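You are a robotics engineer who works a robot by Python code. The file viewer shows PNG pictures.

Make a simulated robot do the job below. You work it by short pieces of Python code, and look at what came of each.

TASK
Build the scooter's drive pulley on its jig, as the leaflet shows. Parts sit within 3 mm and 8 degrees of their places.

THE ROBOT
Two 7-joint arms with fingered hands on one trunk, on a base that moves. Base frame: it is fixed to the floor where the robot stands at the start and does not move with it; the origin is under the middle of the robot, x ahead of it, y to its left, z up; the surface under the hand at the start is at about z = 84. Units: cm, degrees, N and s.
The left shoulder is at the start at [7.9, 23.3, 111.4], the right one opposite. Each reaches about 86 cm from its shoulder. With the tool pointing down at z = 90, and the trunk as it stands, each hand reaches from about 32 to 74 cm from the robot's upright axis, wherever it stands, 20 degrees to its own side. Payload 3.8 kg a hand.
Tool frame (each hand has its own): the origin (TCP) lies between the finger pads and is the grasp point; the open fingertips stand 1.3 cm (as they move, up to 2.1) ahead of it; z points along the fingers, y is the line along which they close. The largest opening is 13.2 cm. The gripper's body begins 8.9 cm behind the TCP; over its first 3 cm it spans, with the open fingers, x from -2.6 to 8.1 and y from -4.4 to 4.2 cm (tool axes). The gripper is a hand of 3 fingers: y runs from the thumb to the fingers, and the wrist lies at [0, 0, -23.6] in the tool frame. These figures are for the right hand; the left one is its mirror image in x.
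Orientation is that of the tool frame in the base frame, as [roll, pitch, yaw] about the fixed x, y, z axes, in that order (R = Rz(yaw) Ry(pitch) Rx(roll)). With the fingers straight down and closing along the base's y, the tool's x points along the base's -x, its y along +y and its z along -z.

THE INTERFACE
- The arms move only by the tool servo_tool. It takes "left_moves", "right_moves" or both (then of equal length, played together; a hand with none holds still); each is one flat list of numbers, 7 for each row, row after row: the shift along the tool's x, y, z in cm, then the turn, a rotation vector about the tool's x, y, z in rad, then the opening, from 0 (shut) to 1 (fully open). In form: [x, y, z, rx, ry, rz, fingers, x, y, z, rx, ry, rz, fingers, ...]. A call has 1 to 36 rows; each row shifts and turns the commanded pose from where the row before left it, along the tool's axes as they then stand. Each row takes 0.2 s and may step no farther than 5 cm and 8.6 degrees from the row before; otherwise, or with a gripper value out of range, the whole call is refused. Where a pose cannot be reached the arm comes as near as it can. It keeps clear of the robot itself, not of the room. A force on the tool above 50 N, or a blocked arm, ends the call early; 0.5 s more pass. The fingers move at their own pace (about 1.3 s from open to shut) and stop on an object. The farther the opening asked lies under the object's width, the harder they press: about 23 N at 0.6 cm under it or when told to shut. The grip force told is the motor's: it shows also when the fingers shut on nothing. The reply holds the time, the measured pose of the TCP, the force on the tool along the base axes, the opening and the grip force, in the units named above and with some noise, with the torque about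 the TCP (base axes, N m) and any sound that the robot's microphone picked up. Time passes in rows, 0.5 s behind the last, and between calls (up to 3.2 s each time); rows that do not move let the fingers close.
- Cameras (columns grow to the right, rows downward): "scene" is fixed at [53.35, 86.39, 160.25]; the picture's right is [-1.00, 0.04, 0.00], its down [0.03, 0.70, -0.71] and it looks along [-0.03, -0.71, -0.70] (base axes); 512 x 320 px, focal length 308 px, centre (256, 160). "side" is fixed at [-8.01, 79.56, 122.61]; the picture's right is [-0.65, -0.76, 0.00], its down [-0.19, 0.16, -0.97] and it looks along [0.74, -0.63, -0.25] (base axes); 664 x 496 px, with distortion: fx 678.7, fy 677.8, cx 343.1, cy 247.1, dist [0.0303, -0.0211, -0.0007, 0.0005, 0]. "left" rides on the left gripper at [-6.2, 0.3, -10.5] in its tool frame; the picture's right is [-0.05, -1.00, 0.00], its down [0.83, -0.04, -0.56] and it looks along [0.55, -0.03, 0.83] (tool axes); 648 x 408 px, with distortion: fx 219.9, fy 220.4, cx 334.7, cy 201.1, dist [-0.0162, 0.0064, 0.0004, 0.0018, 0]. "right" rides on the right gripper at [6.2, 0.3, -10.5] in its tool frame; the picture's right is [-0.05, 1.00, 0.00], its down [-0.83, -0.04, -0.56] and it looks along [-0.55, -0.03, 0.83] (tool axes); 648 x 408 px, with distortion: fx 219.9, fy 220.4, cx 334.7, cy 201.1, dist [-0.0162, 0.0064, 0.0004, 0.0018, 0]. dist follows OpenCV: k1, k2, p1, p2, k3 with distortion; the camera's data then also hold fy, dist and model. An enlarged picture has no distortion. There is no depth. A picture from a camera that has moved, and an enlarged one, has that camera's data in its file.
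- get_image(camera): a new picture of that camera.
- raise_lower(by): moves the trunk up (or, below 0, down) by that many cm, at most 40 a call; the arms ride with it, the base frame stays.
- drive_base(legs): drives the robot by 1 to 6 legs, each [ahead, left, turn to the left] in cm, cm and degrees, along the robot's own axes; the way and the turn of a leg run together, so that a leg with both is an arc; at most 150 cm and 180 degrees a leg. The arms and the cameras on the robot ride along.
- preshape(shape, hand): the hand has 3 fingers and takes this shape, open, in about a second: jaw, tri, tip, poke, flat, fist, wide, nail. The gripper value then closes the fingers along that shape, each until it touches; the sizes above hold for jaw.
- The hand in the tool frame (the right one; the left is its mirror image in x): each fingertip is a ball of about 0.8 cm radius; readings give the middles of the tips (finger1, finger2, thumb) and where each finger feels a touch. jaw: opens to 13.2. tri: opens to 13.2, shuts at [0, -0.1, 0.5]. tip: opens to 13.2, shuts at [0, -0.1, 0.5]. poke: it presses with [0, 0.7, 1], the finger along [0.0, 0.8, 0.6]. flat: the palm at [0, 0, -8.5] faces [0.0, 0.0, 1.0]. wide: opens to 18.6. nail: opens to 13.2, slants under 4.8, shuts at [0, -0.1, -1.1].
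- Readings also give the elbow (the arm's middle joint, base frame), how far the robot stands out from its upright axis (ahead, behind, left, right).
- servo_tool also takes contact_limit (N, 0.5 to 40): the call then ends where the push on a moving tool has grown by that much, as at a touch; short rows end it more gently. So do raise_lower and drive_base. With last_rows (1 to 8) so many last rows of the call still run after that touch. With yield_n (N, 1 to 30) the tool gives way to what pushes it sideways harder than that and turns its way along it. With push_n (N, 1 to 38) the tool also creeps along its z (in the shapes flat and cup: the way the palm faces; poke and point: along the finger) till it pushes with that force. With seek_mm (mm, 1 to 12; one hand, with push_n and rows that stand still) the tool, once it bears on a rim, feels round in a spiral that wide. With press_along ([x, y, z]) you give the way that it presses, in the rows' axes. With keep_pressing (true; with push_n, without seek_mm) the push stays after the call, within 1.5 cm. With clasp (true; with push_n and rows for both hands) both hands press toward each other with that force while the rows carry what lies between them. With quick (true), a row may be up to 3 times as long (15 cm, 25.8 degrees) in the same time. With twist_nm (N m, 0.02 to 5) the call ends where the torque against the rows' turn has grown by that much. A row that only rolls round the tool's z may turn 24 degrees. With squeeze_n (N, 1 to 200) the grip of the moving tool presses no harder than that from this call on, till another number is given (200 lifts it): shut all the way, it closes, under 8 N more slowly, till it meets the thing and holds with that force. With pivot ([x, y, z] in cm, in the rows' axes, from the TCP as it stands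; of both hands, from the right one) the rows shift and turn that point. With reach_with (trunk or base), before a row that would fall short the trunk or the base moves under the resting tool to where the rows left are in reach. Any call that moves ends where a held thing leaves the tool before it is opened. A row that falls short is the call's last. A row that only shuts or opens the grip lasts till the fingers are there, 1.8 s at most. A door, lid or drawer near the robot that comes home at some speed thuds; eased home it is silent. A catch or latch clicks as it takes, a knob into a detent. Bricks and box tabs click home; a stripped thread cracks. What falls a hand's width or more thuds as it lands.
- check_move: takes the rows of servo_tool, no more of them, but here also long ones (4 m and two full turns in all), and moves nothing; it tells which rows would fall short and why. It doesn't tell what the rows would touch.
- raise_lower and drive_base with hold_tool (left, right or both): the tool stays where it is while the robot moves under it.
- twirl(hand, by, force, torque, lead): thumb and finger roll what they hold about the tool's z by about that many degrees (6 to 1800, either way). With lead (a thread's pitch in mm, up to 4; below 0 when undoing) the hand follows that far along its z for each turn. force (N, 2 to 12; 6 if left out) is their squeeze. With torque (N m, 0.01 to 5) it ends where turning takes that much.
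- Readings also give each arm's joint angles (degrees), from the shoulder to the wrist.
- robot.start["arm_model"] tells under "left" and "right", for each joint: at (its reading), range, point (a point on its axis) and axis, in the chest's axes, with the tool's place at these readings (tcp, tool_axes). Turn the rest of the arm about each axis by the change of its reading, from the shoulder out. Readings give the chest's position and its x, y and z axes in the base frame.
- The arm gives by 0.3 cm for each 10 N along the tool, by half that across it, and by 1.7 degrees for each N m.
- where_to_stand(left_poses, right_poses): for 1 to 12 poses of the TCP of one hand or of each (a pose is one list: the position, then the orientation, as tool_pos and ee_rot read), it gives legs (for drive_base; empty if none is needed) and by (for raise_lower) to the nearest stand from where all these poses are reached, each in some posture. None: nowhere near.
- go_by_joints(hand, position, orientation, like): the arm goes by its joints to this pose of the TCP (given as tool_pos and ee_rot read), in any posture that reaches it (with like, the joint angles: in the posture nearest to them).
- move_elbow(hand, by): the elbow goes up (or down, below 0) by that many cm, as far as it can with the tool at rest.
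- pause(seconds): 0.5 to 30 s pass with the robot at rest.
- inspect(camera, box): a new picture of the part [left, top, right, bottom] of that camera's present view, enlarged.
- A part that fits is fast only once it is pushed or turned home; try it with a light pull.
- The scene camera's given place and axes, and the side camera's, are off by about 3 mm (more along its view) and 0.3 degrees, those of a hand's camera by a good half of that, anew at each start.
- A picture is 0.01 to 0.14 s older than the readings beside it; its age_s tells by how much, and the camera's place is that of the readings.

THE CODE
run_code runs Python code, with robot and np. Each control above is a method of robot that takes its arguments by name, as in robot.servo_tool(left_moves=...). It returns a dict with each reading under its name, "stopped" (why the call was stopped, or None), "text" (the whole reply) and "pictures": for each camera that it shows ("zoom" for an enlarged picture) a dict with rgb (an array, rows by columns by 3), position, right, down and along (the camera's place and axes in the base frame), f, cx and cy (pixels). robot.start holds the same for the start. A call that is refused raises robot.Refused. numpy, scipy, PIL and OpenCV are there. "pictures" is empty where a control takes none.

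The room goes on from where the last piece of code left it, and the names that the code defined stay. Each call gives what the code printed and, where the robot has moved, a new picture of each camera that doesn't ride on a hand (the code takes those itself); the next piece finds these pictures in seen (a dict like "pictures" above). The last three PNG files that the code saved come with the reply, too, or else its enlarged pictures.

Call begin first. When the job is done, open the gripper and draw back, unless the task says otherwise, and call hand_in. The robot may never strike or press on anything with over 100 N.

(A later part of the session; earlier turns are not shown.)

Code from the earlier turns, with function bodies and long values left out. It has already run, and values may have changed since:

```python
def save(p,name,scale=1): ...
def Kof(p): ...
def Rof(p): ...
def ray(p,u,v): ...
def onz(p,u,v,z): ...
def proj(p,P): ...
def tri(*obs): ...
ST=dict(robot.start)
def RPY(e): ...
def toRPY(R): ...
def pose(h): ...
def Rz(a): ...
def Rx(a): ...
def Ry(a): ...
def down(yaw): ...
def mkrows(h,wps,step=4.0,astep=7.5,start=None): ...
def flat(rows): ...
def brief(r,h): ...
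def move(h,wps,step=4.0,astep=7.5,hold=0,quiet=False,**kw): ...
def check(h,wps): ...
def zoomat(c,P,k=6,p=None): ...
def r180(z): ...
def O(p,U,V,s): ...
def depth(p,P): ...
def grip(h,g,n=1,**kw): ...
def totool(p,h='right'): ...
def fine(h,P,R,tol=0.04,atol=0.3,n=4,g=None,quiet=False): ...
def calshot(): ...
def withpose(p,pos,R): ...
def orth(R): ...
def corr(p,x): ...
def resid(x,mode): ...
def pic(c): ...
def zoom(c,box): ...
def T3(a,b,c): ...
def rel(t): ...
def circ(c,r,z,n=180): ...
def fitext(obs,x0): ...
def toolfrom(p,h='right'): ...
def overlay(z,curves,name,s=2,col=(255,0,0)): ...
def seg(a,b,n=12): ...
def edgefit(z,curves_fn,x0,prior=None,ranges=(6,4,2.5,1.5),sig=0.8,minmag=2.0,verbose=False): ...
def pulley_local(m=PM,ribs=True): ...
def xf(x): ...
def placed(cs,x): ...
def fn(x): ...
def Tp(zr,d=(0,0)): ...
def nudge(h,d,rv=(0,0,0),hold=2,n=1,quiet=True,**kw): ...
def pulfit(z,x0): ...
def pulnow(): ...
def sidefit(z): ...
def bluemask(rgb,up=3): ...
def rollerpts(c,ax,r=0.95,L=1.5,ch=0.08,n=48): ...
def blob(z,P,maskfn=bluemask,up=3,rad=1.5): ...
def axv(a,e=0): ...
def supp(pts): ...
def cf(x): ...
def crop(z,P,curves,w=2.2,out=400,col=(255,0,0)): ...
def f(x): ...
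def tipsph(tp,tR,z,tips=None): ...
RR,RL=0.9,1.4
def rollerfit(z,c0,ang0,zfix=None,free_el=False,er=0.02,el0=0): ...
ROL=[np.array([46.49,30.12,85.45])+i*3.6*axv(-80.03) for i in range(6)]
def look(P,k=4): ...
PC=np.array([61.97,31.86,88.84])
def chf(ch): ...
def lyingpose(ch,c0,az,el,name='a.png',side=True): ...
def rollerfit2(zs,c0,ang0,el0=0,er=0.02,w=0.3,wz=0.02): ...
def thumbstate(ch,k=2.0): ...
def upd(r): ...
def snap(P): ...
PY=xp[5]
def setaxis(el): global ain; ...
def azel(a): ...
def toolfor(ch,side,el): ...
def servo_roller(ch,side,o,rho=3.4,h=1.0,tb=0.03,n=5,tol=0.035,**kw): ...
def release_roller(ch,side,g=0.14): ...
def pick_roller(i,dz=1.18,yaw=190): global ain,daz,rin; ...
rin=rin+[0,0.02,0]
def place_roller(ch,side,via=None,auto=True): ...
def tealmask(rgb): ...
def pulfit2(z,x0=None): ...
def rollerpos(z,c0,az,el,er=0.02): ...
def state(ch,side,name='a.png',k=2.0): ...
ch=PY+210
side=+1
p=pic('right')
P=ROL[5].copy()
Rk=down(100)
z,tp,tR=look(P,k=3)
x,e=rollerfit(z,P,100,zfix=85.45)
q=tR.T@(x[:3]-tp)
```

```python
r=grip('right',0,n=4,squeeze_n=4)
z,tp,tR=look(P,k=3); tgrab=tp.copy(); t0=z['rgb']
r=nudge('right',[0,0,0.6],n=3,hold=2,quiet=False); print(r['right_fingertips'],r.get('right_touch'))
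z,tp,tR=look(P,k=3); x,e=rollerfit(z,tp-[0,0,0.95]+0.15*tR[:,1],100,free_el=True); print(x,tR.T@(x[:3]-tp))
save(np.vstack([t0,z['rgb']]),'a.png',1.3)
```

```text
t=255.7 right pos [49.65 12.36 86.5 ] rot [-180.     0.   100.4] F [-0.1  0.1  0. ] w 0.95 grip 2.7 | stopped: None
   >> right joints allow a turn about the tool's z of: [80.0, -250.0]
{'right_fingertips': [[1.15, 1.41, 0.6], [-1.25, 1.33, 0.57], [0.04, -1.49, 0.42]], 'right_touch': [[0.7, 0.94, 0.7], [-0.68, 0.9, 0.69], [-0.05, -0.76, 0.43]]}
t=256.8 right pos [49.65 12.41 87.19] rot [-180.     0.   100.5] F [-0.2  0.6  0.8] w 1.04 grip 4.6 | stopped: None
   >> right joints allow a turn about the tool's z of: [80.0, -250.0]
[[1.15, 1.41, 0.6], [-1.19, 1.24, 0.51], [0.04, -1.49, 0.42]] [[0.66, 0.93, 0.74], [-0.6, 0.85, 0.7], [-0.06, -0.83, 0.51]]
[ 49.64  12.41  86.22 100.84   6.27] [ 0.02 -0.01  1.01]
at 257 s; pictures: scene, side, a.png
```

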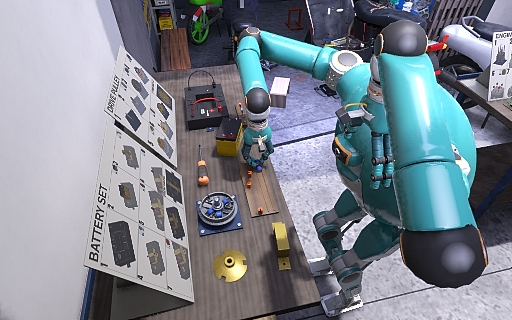

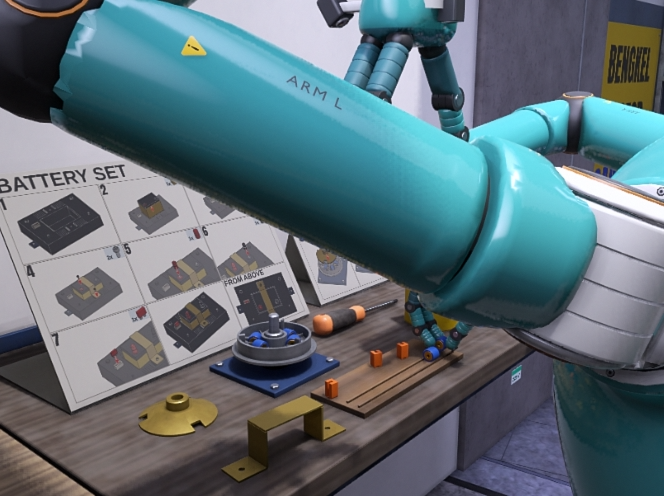

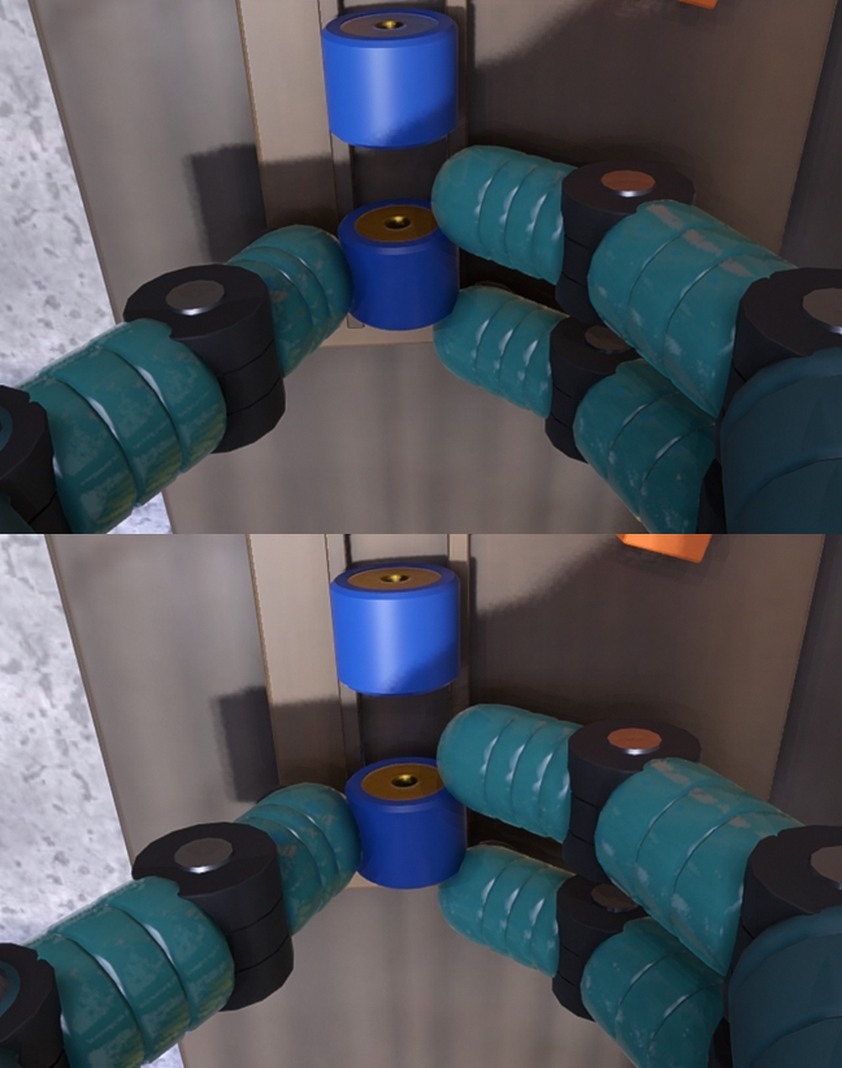

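```python
Pn=np.array([47.12,26.55,85.45])
r=nudge('right',[0,0,3.3],n=3,hold=0)
r=move('right',[(Pn+[0,0,5],down(100),0),(Pn+[0,0,2.0],down(100),0)],step=2,hold=3,quiet=True)
z,tp,tR=look(Pn,k=3)
_=overlay(z,[seg(Pn+[0,0,-0.62]+s*axv(10)-5*axv(100),Pn+[0,0,-0.62]+s*axv(10)+5*axv(100),2) for s in(-0.7,0.7)],'a.png',1.5)
r=nudge('right',Pn+[0,0,1.12]-tp,n=3,hold=2,contact_limit=2.5,quiet=False)
z,tp,tR=look(Pn,k=3); print(tp)
_=overlay(z,[seg(Pn+[0,0,-0.62]+s*axv(10)-5*axv(100),Pn+[0,0,-0.62]+s*axv(10)+5*axv(100),2) for s in(-0.7,0.7)],'b.png',1.5)
```

```text
t=262.0 right pos [47.15 26.49 86.65] rot [-180.    -0.2  100. ] F [-0.7 -0.1 -1.1] w 1.07 grip 4.1 | stopped: None
   >> right joints allow a turn about the tool's z of: [70.0, -270.0]
[47.09 26.39 86.59]
at 262 s; pictures: scene, side, a.png, b.png
```

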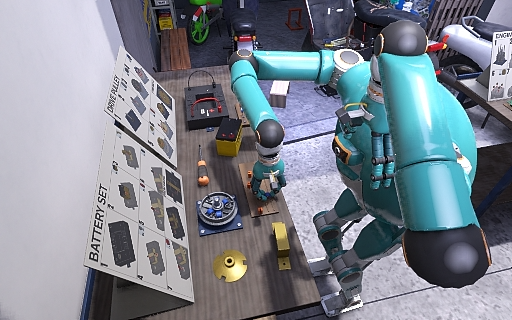

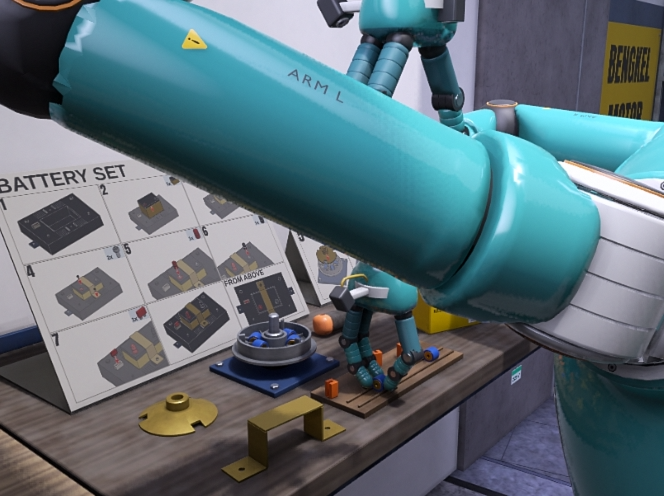

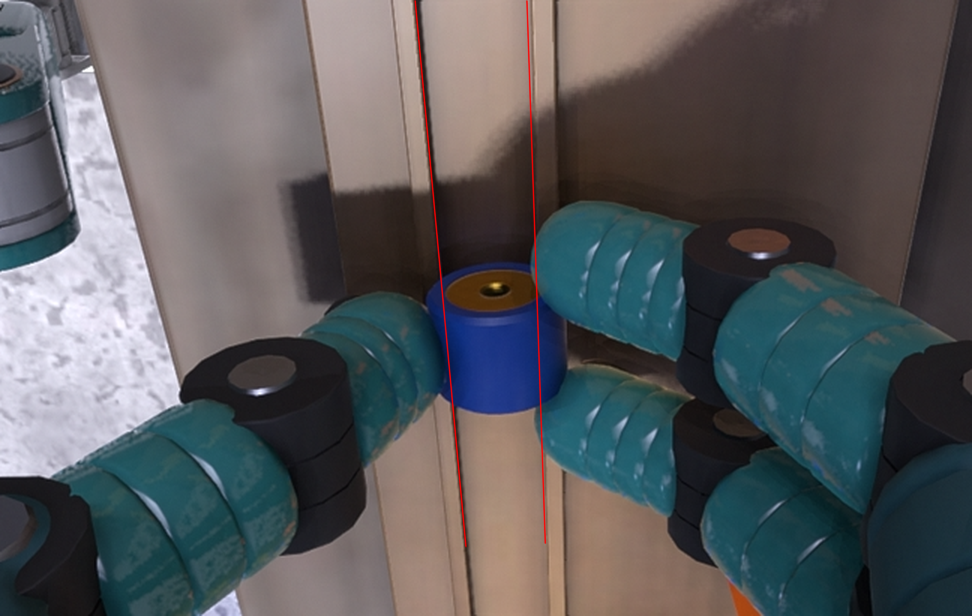

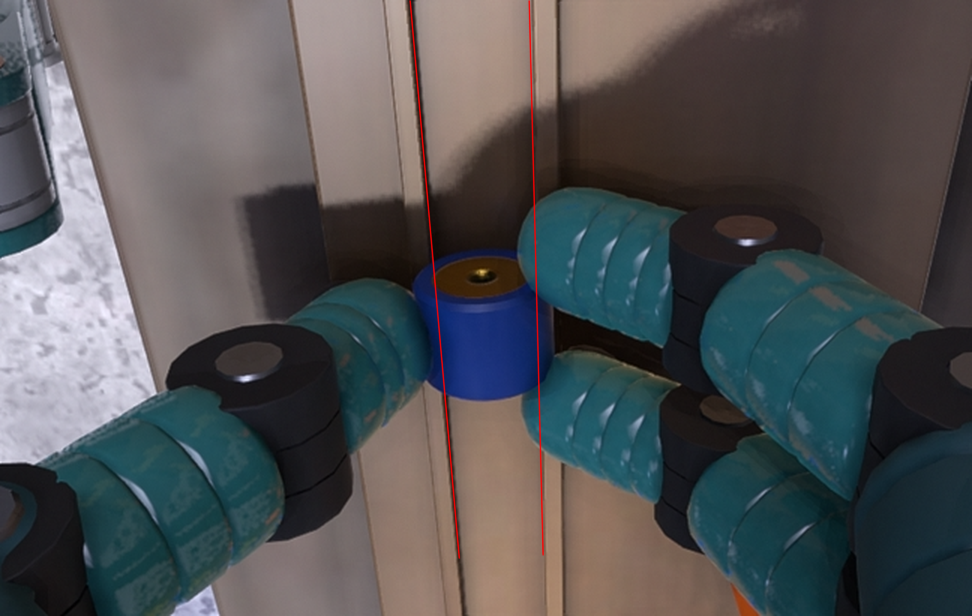

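```python
r=nudge('right',0.06*axv(10)+[0,0,-0.1],hold=2)
r=grip('right',0.2,n=3,squeeze_n=10)
r=nudge('right',[0,0,4],n=4,hold=2)
z,tp,tR=look(Pn,k=3); x,e=rollerfit(z,Pn,100,zfix=85.45); print(x,e); ROL[5]=Pn.copy()
_=overlay(z,rollerpts(x[:3],axv(x[3]),RR,RL),'c.png',1.2)
ROL[4]=np.array([49.1,15.22,85.45])
if e<0.03 and abs(x[3]-100)<8: pick_roller(4)
```

```text
t=264.3 right pos [47.28 26.46 86.51] rot [-180.    -0.1  100. ] F [-0.5  0.3 -0.1] w 2.61 grip 0.0 | stopped: None
   >> right joints allow a turn about the tool's z of: [70.0, -270.0]
{'right_fingertips': [[1.21, 2.01, 0.48], [-1.2, 2.1, 0.5], [-0.05, -2.2, 0.39]]}
[46.92 26.48 85.45 99.77  0.  ] 0.013184029573201243
 roller in tool [-0.03 -0.2   3.1 ] az 101.0 None
 roller in tool [-0.03 -0.03  2.43] az 100.2 None
 roller in tool [ 0.06 -0.01  1.13] az 99.5 [None, [-0.79, 1.59, 1.49], None]
t=274.6 right pos [49.3  15.27 86.59] rot [ 180.     0.1 -169.9] F [0.8 0.  0.1] w 0.8 grip 5.1 | stopped: None
   >> right joints allow a turn about the tool's z of: [170.0, -170.0]
{'right_fingertips': [[1.14, 1.26, 0.52], [-1.1, 1.14, 0.6], [-0.02, -1.25, 0.4]], 'right_touch': [[0.91, 0.82, 0.58], [-0.71, 0.74, 0.63], [-0.01, -0.63, 0.45]]}
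[[1.14, 1.26, 0.52], [-1.27, 1.2, 0.49], [-0.02, -1.25, 0.4]] [[0.85, 0.78, 0.48], [-0.63, 0.72, 0.67], [-0.04, -0.64, 0.58]] 5.1
in tool [0.15 0.01 1.  ] daz 3.3834703540129567 el -2.47181694845019 [0.04 0.03]
at 279 s; pictures: scene, side, c.png, a.png, b.png
```

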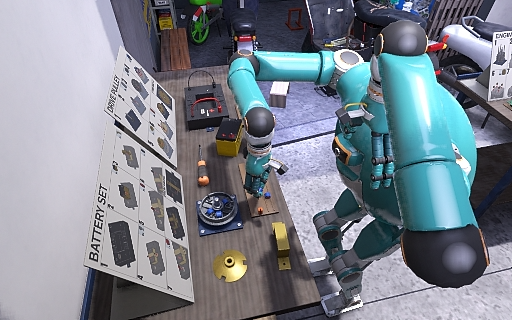

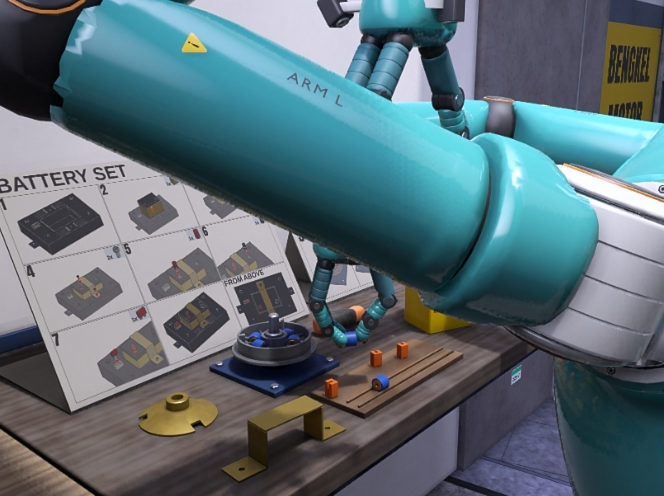

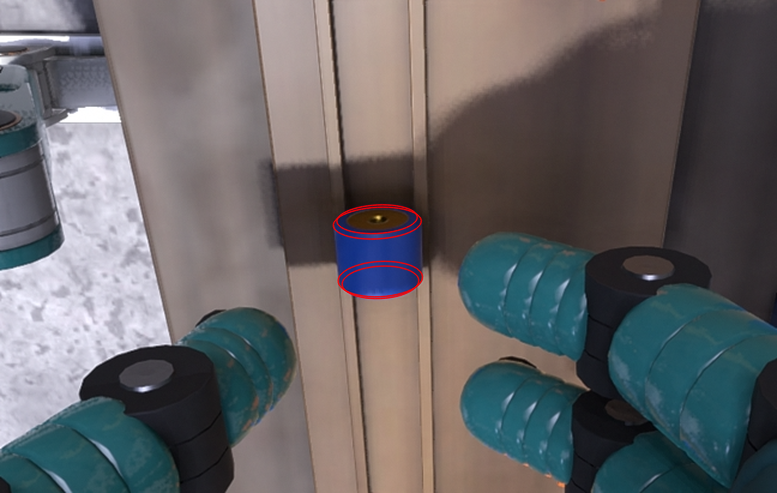

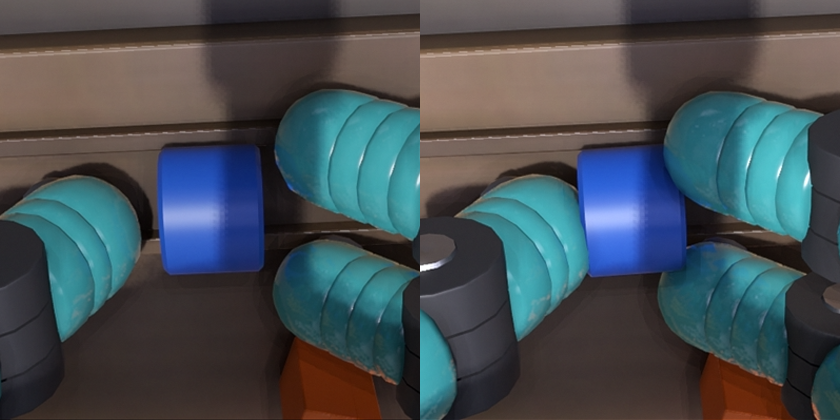

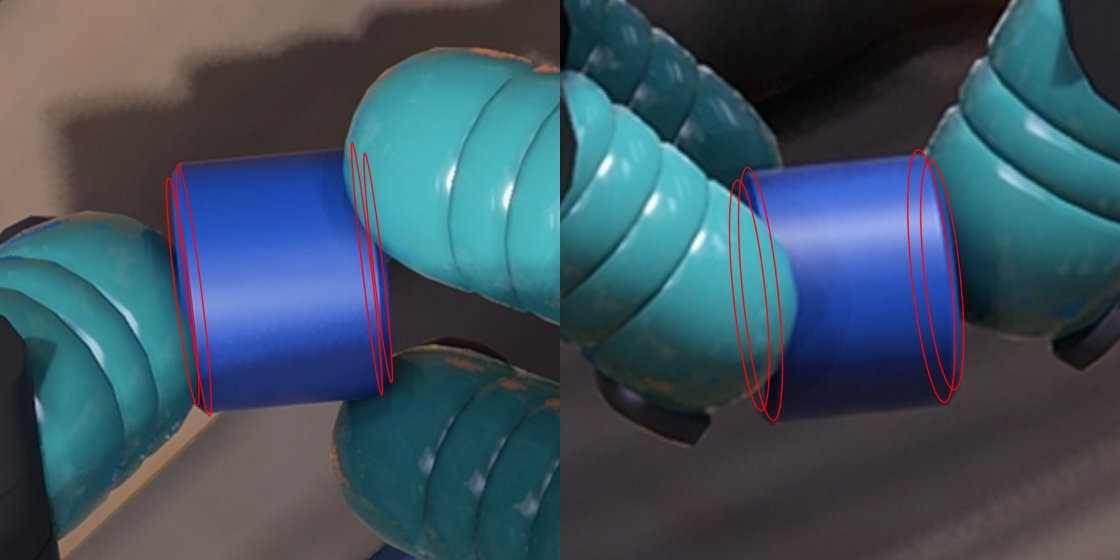

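```python
def place_roller(ch,side,via=None,h=0.46):
    Rr=toolfor(ch,side,4.5); print(toRPY(Rr))
    T=PC+3.4*axv(ch)+[0,0,2.0]-Rr@rin
    r=move('right',[([52,30,96],None,0)]+(via or [])+[([T[0],T[1],96],Rr,0)],step=2,astep=6,hold=2)
    print(r['right_joint angles'])
    r=move('right',[(T,Rr,0)],step=1.5,hold=3)
    o=state(ch,side)
    o=servo_roller(ch,side,o,h=h+0.5,tb=0.04,tol=0.1,n=2)
    o=servo_roller(ch,side,o,h=h,tb=0.05)
    print(ST.get('right_touch'),ST.get('right_mean force'))
    z1=zoomat('side',PC+2*axv(ch),k=6); save(z1,'b.png',1.5)
    return o
daz=2.3; setaxis(-3.4); rin=np.array([0.12,0.02,1.03])
ch=PY+90; side=+1
o=place_roller(ch,side,via=[([57,32,96],down(60),0)],h=0.58)
```

```text
[171.78  -0.33 -22.61]
t=285.9 right pos [58.74 33.49 95.87] rot [171.3  -0.3 -22.4] F [-0.8  0.  -0.6] w 0.79 grip 4.8 | stopped: None
   >> right joints allow a turn about the tool's z of: [0.0, -360.0]
[150.6, 15.2, -127.7, 61.1, 150.1, -77.7, 173.0]
t=287.4 right pos [58.68 33.18 91.97] rot [171.7  -0.2 -22.8] F [-0.5 -0.1 -0.4] w 0.79 grip 4.6 | stopped: None
   >> right joints allow a turn about the tool's z of: [0.0, -360.0]
{'rho': 3.45, 'tan': 0.17, 'h': 2.22, 'ang': -0.21, 'el': 4.48, 'ca': 159.76} pulley [62.04 31.89 88.76  0.    0.   69.76] dr [-0.01 -0.02 -0.  ]
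{'rho': 3.42, 'tan': 0.07, 'h': 1.05, 'ang': -0.26, 'el': 4.5, 'ca': 159.74} pulley [61.91 31.96 88.81  0.    0.   69.74] dr [-0.01 -0.02 -0.  ]
{'rho': 3.41, 'tan': 0.06, 'h': 0.5, 'ang': -0.24, 'el': 4.46, 'ca': 159.82} pulley [61.97 31.92 88.86  0.    0.   69.82] dr [-0.   -0.03 -0.  ]
[[0.99, 0.75, 0.61], [-0.58, 0.61, 0.67], [0.01, -0.67, 0.58]] [0.17, 0.16, -0.27]
at 289 s; pictures: scene, side, a.png, b.png
```

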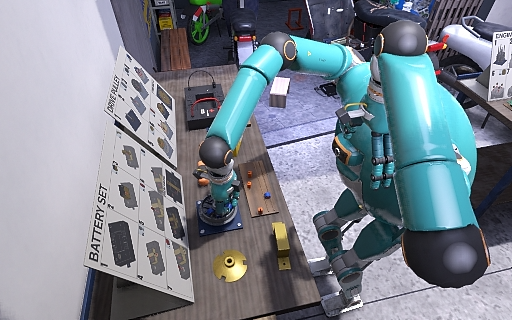

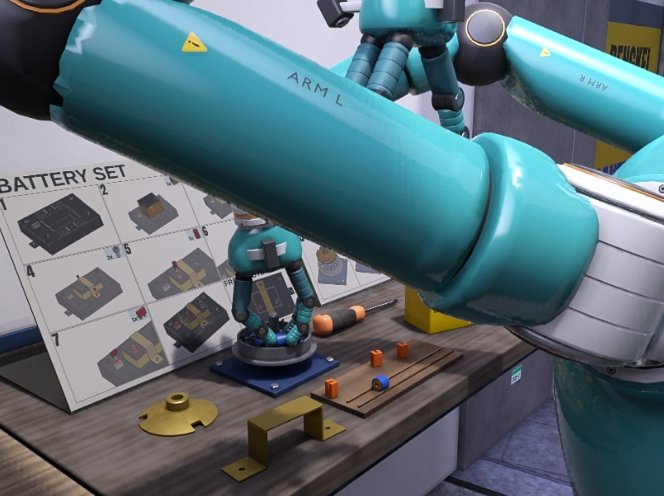

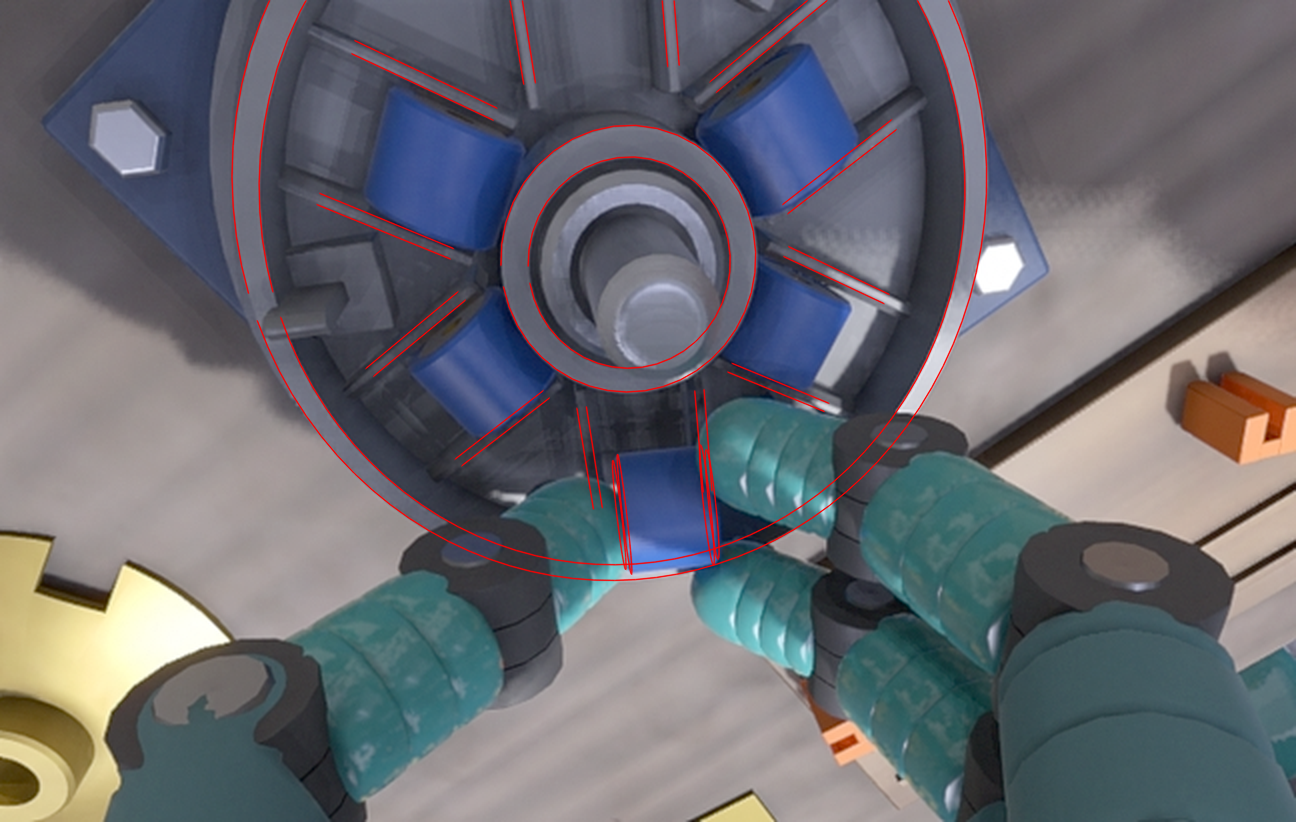

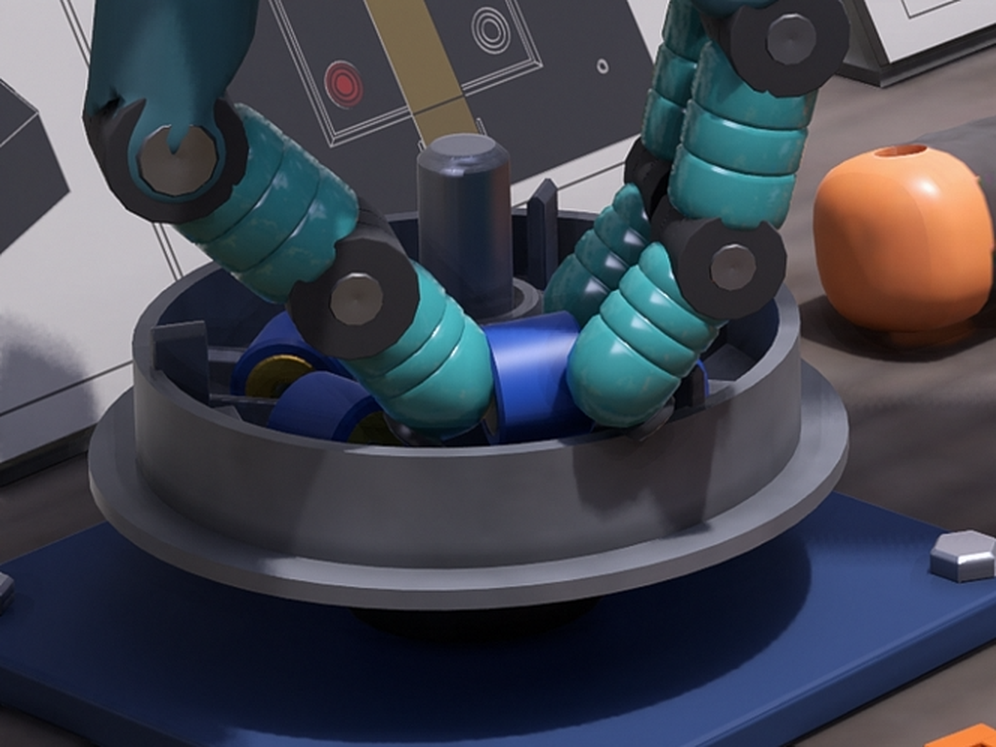

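```python
release_roller(ch,side)
```

```text
t=290.8 right pos [58.66 33.07 90.43] rot [171.8  -0.1 -22.9] F [ 0.8  0.5 -0.1] w 1.6 grip 0.0 | stopped: None
   >> right joints allow a turn about the tool's z of: [0.0, -360.0]
{'right_fingertips': [[1.26, 1.71, 0.54], [-1.25, 1.65, 0.56], [0.02, -1.78, 0.55]]}
at 292 s; pictures: scene, side, a.png, b.png
```

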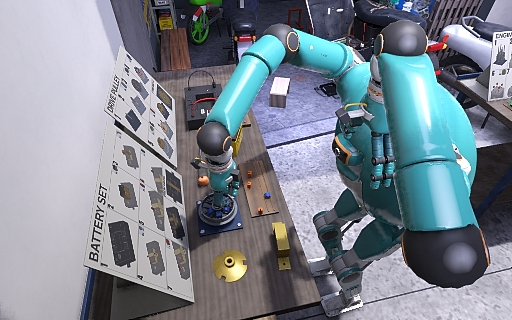

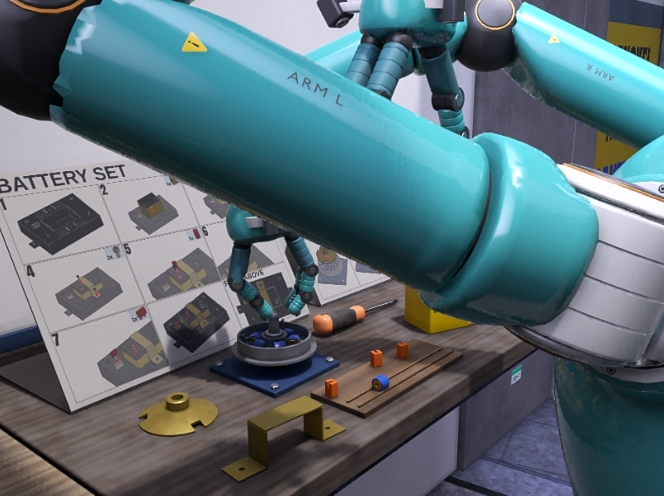

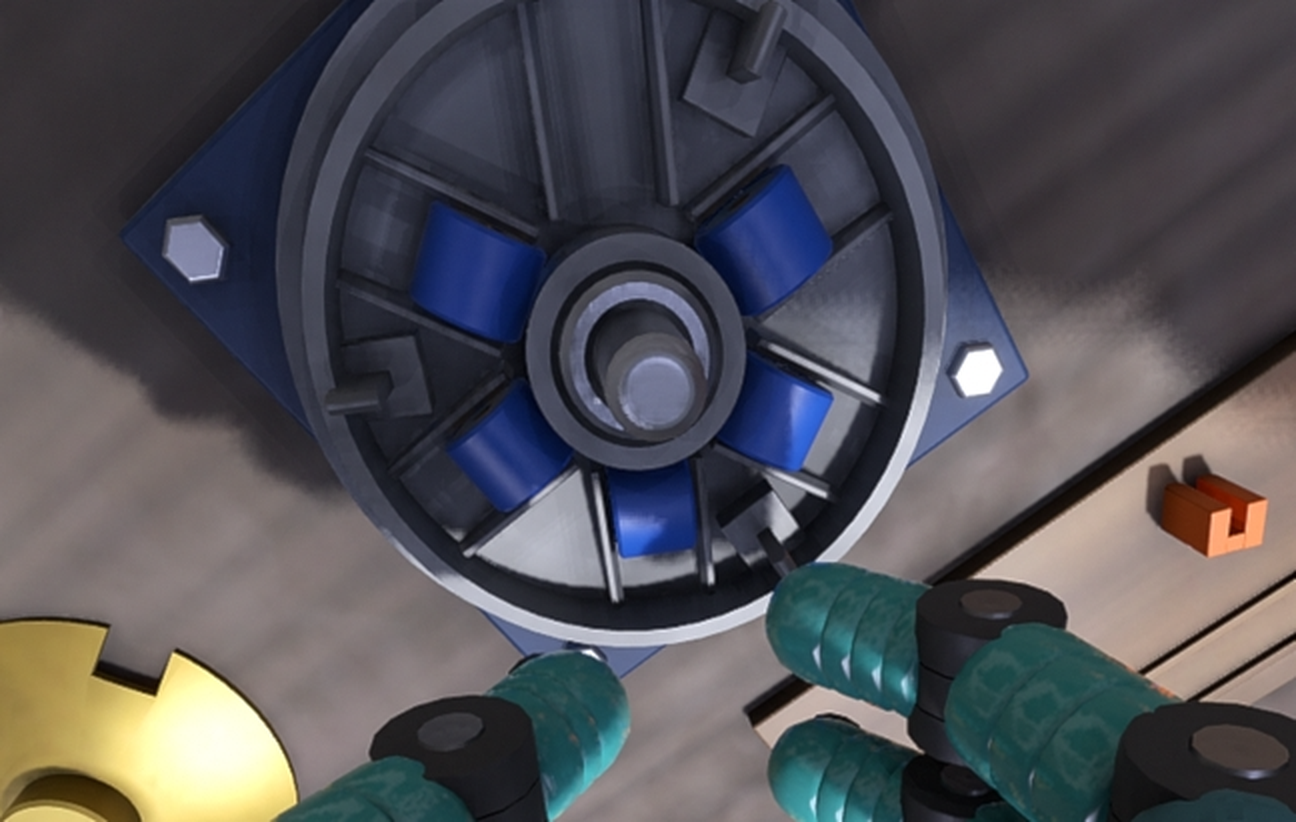

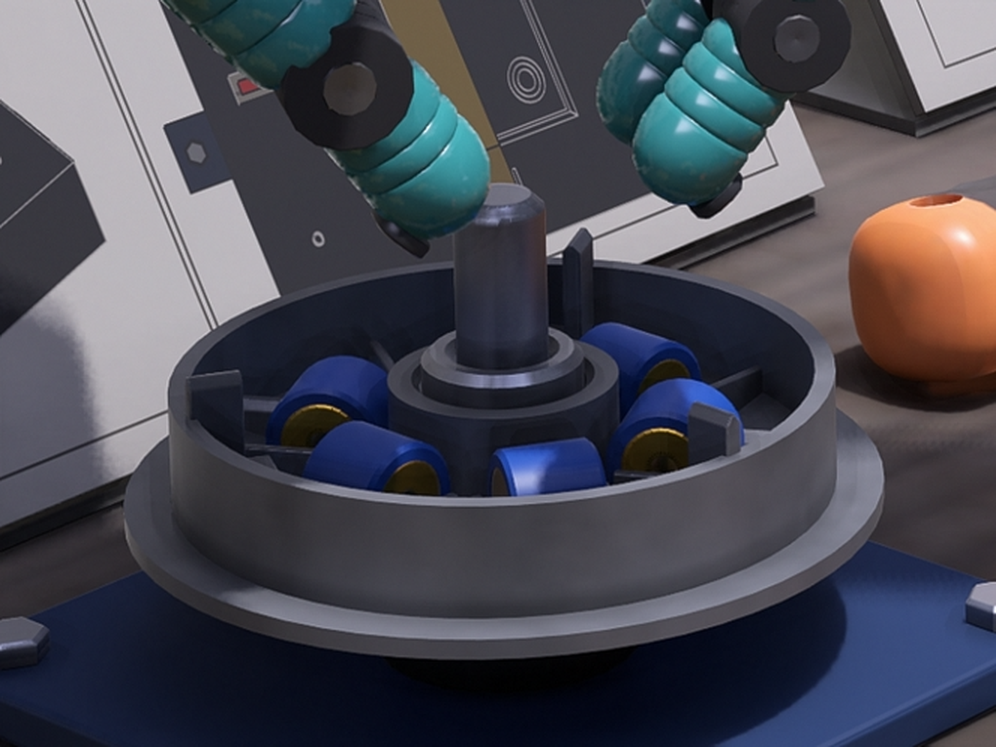

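```python
r=nudge('right',[0,0,1.8],n=1,hold=0)
r=move('right',[([56,31,96],down(50),0.14),([52,29,96],down(120),0.14)],step=2,astep=6,hold=2); print(r['right_joint angles'])
pick_roller(5,dz=1.2)
print(ST['right_joint angles'])
```

```text
t=298.3 right pos [52.11 29.01 96.07] rot [179.7   0.1 120.3] F [ 0.1 -0.6 -0.3] w 1.59 grip 0.1 | stopped: None
   >> right joints allow a turn about the tool's z of: [140.0, -240.0]
[140.5, 38.9, -98.5, 97.3, 118.0, -73.3, 59.8]
 roller in tool [-0.07 -0.23  2.86] az 100.0 None
 roller in tool [ 0.08 -0.    2.43] az 99.4 None
 roller in tool [-0.12 -0.06  1.29] az 99.9 None
t=305.7 right pos [47.19 26.44 86.7 ] rot [ 179.9    0.1 -170.1] F [ 0.1 -0.4 -0.8] w 0.68 grip 3.6 | stopped: None
   >> right joints allow a turn about the tool's z of: [210.0, -180.0]
{'right_fingertips': [[1.12, 1.31, 0.54], [-1.14, 1.27, 0.64], [-0.01, -1.28, 0.35]], 'right_touch': [[0.62, 0.72, 0.71], [-0.82, 0.82, 0.74], [-0.02, -0.63, 0.46]]}
[[1.19, 1.15, 0.58], [-1.14, 1.27, 0.64], [-0.03, -1.33, 0.49]] [[0.7, 0.87, 0.71], [-0.75, 0.8, 0.67], [-0.05, -0.56, 0.56]] 5.0
in tool [-0.03  0.04  1.14] daz -1.1807068166307317 el -4.508113353673025 [0.13 0.  ]
[135.4, 37.8, -96.4, 102.1, 111.5, -71.7, 40.4]
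at 310 s; pictures: scene, side, a.png, b.png
```

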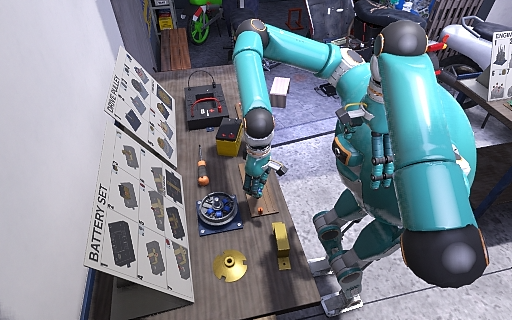

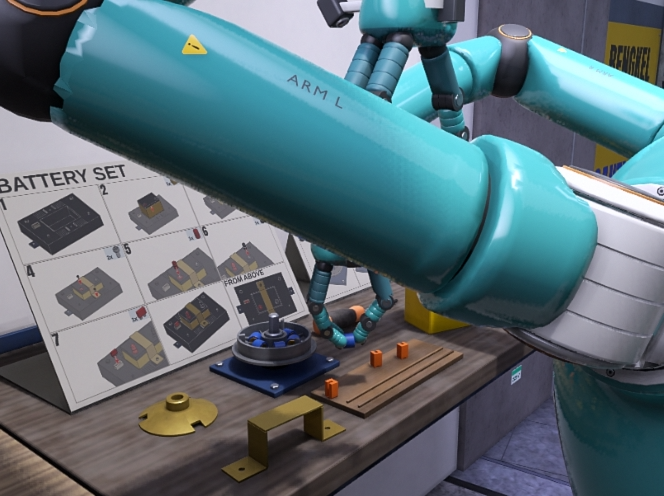

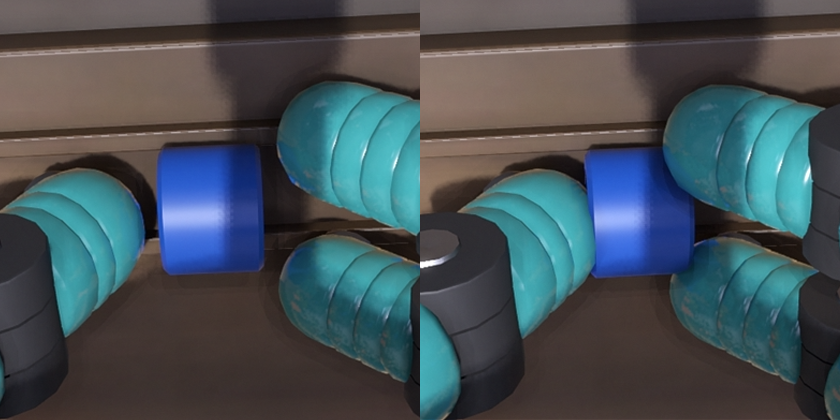

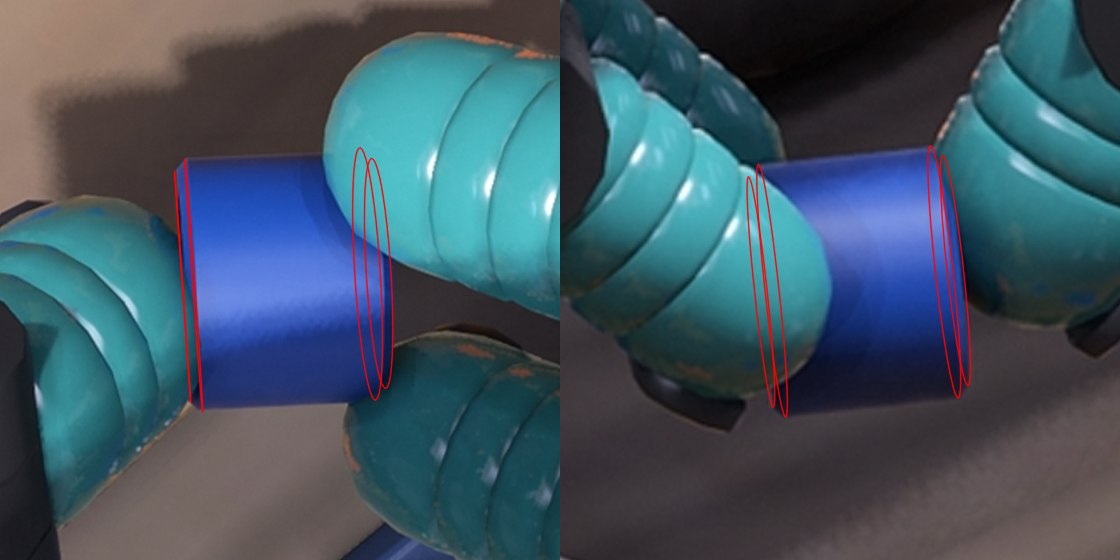

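```python
daz=-1.8; setaxis(-5.4)
ch=PY+270; side=-1
o=place_roller(ch,side,via=[([59,31,96],down(60),0)],h=0.48)
```

```text
[170.13   0.31 -18.58]
t=317.3 right pos [65.2  30.79 96.13] rot [170.1   0.  -18.8] F [ 0.3  0.2 -0.8] w 0.69 grip 4.6 | stopped: None
   >> right joints allow a turn about the tool's z of: [10.0, -340.0]
[138.6, 16.2, -118.1, 43.5, 136.2, -89.4, 163.4]
t=318.6 right pos [65.39 30.95 91.86] rot [170.3   0.4 -18.7] F [-0.1  0.5 -0.7] w 0.69 grip 4.7 | stopped: None
   >> right joints allow a turn about the tool's z of: [10.0, -340.0]
{'rho': 3.54, 'tan': -0.0, 'h': 1.94, 'ang': -0.15, 'el': 4.25, 'ca': 339.79} pulley [61.92 31.92 88.73  0.    0.   69.79] dr [-0.02 -0.04 -0.01]
{'rho': 3.34, 'tan': 0.13, 'h': 0.98, 'ang': -0.12, 'el': 4.34, 'ca': 339.61} pulley [61.93 31.92 88.81  0.    0.   69.61] dr [-0.07 -0.02 -0.  ]
{'rho': 3.37, 'tan': 0.01, 'h': 0.53, 'ang': -0.06, 'el': 4.26, 'ca': 339.62} pulley [61.94 31.92 88.79  0.    0.   69.62] dr [-0.08 -0.02 -0.  ]
{'rho': 3.36, 'tan': 0.01, 'h': 0.52, 'ang': -0.05, 'el': 4.26, 'ca': 339.62} pulley [61.95 31.92 88.8   0.    0.   69.62] dr [-0.08 -0.02 -0.  ]
{'rho': 3.39, 'tan': 0.11, 'h': 0.51, 'ang': -0.16, 'el': 4.38, 'ca': 339.74} pulley [61.87 31.99 88.67  0.    0.   69.74] dr [-0.08 -0.03 -0.  ]
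{'rho': 3.38, 'tan': 0.0, 'h': 0.52, 'ang': -0.09, 'el': 4.29, 'ca': 339.61} pulley [61.77 31.97 88.75  0.    0.   69.61] dr [-0.07 -0.03 -0.  ]
{'rho': 3.36, 'tan': 0.01, 'h': 0.38, 'ang': -0.08, 'el': 4.37, 'ca': 339.76} pulley [61.84 31.78 88.74  0.    0.   69.76] dr [-0.08 -0.02 -0.  ]
[[0.74, 0.78, 0.72], [-0.77, 0.83, 0.59], [0.06, -0.63, 0.49]] [0.14, 0.3, -0.37]
at 324 s; pictures: scene, side, a.png, b.png
```

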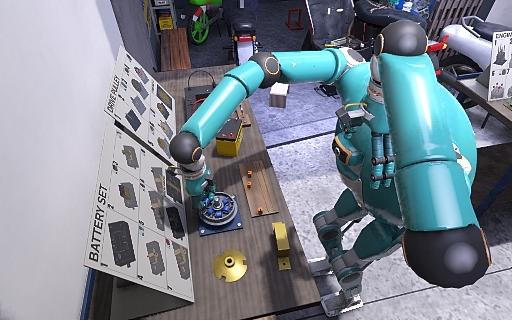

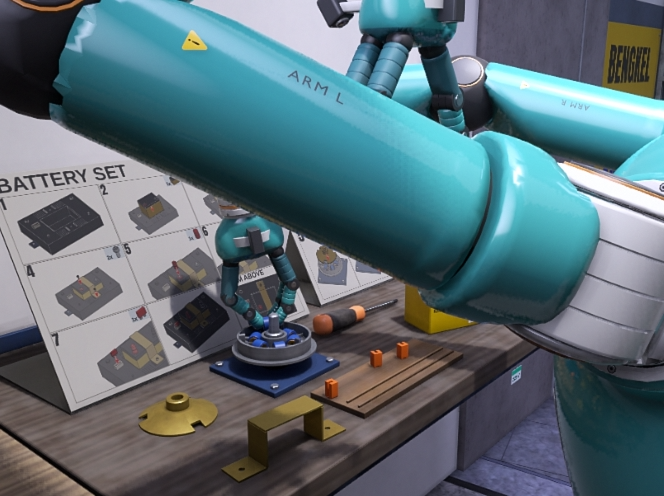

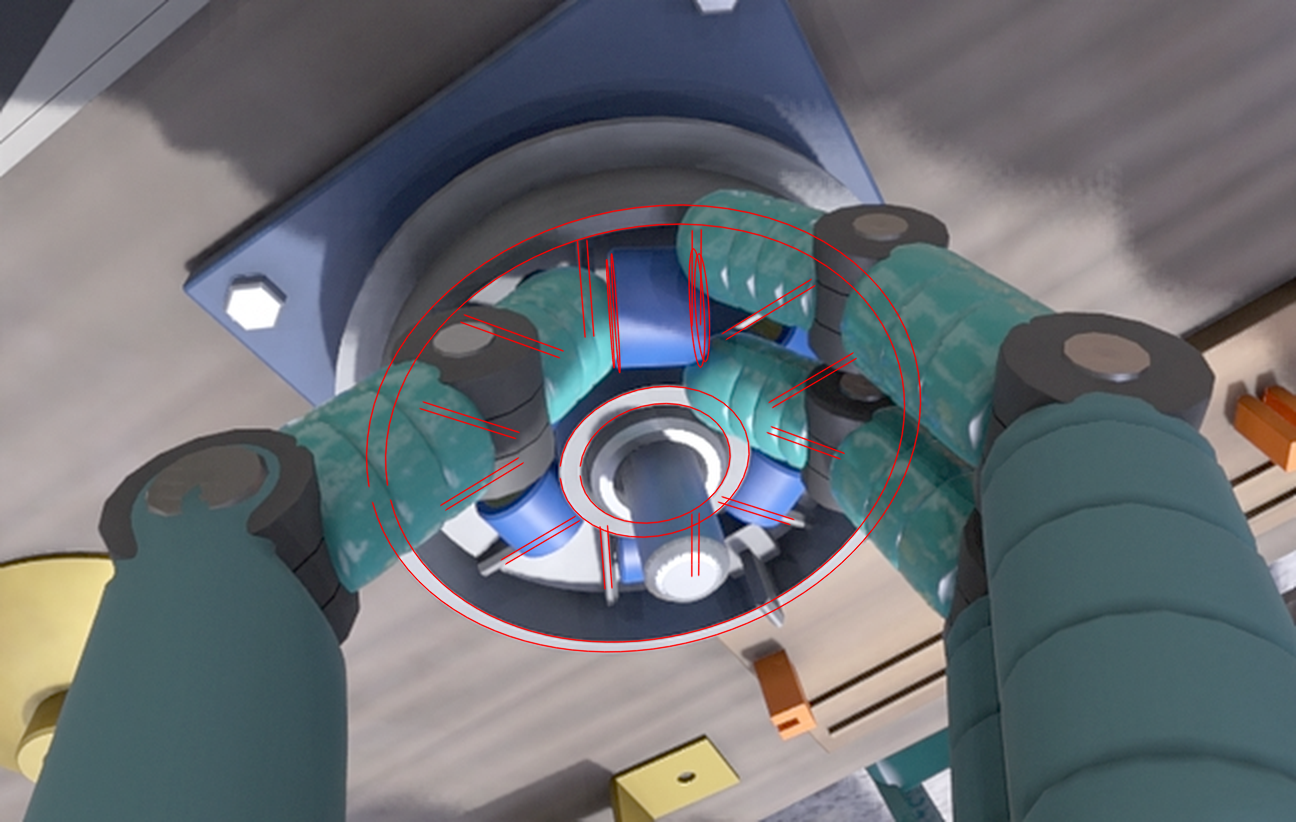

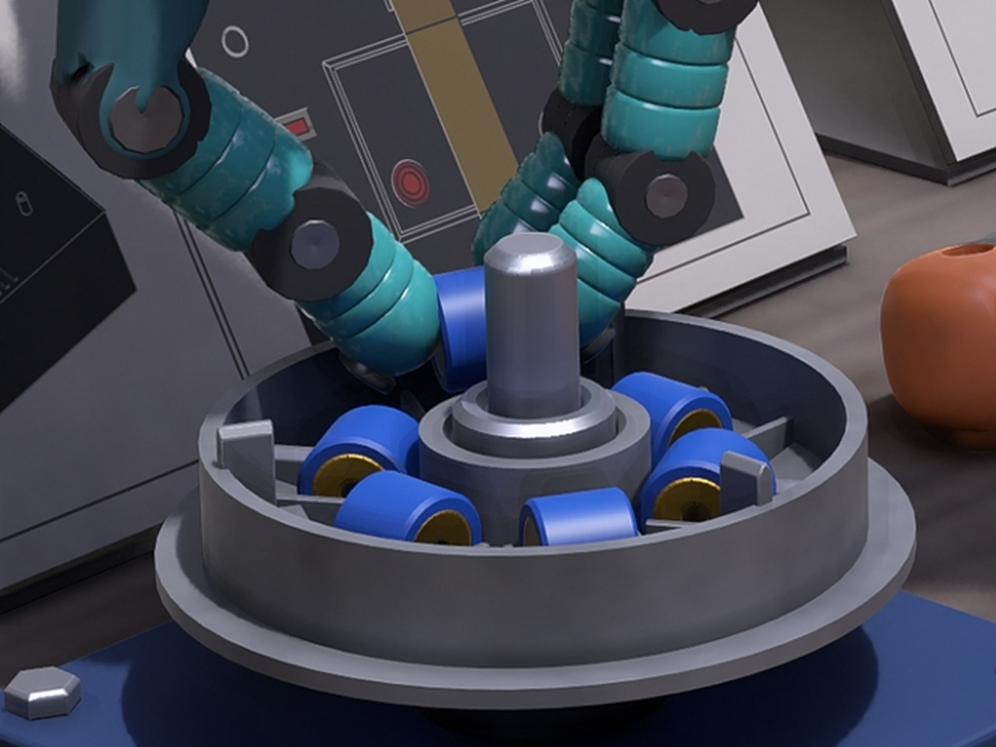

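```python
for i in range(5):
    if 0.025<=o['tan']<=0.1: break
    r=nudge('right',(0.06-o['tan'])*0.7*axv(o['ca']+90*side)+[0,0,(0.45-o['h'])*0.4],hold=2); o=state(ch,side,None)
if 0.0<=o['tan']<=0.1: release_roller(ch,side)
```

```text
{'rho': 3.48, 'tan': 0.05, 'h': 0.46, 'ang': -0.09, 'el': 4.33, 'ca': 339.6} pulley [61.97 31.93 88.76  0.    0.   69.6 ] dr [-0.08 -0.03 -0.  ]
t=326.1 right pos [65.28 30.9  90.3 ] rot [170.3   0.4 -18.7] F [-0.5 -0.1 -0.3] w 1.9 grip 0.1 | stopped: None
   >> right joints allow a turn about the tool's z of: [10.0, -340.0]
{'right_fingertips': [[1.09, 1.75, 0.5], [-1.23, 1.8, 0.52], [-0.01, -1.87, 0.35]], 'right_touch': [None, None, [0.51, -2.44, 0.97]]}
at 327 s; pictures: scene, side, a.png, b.png
```

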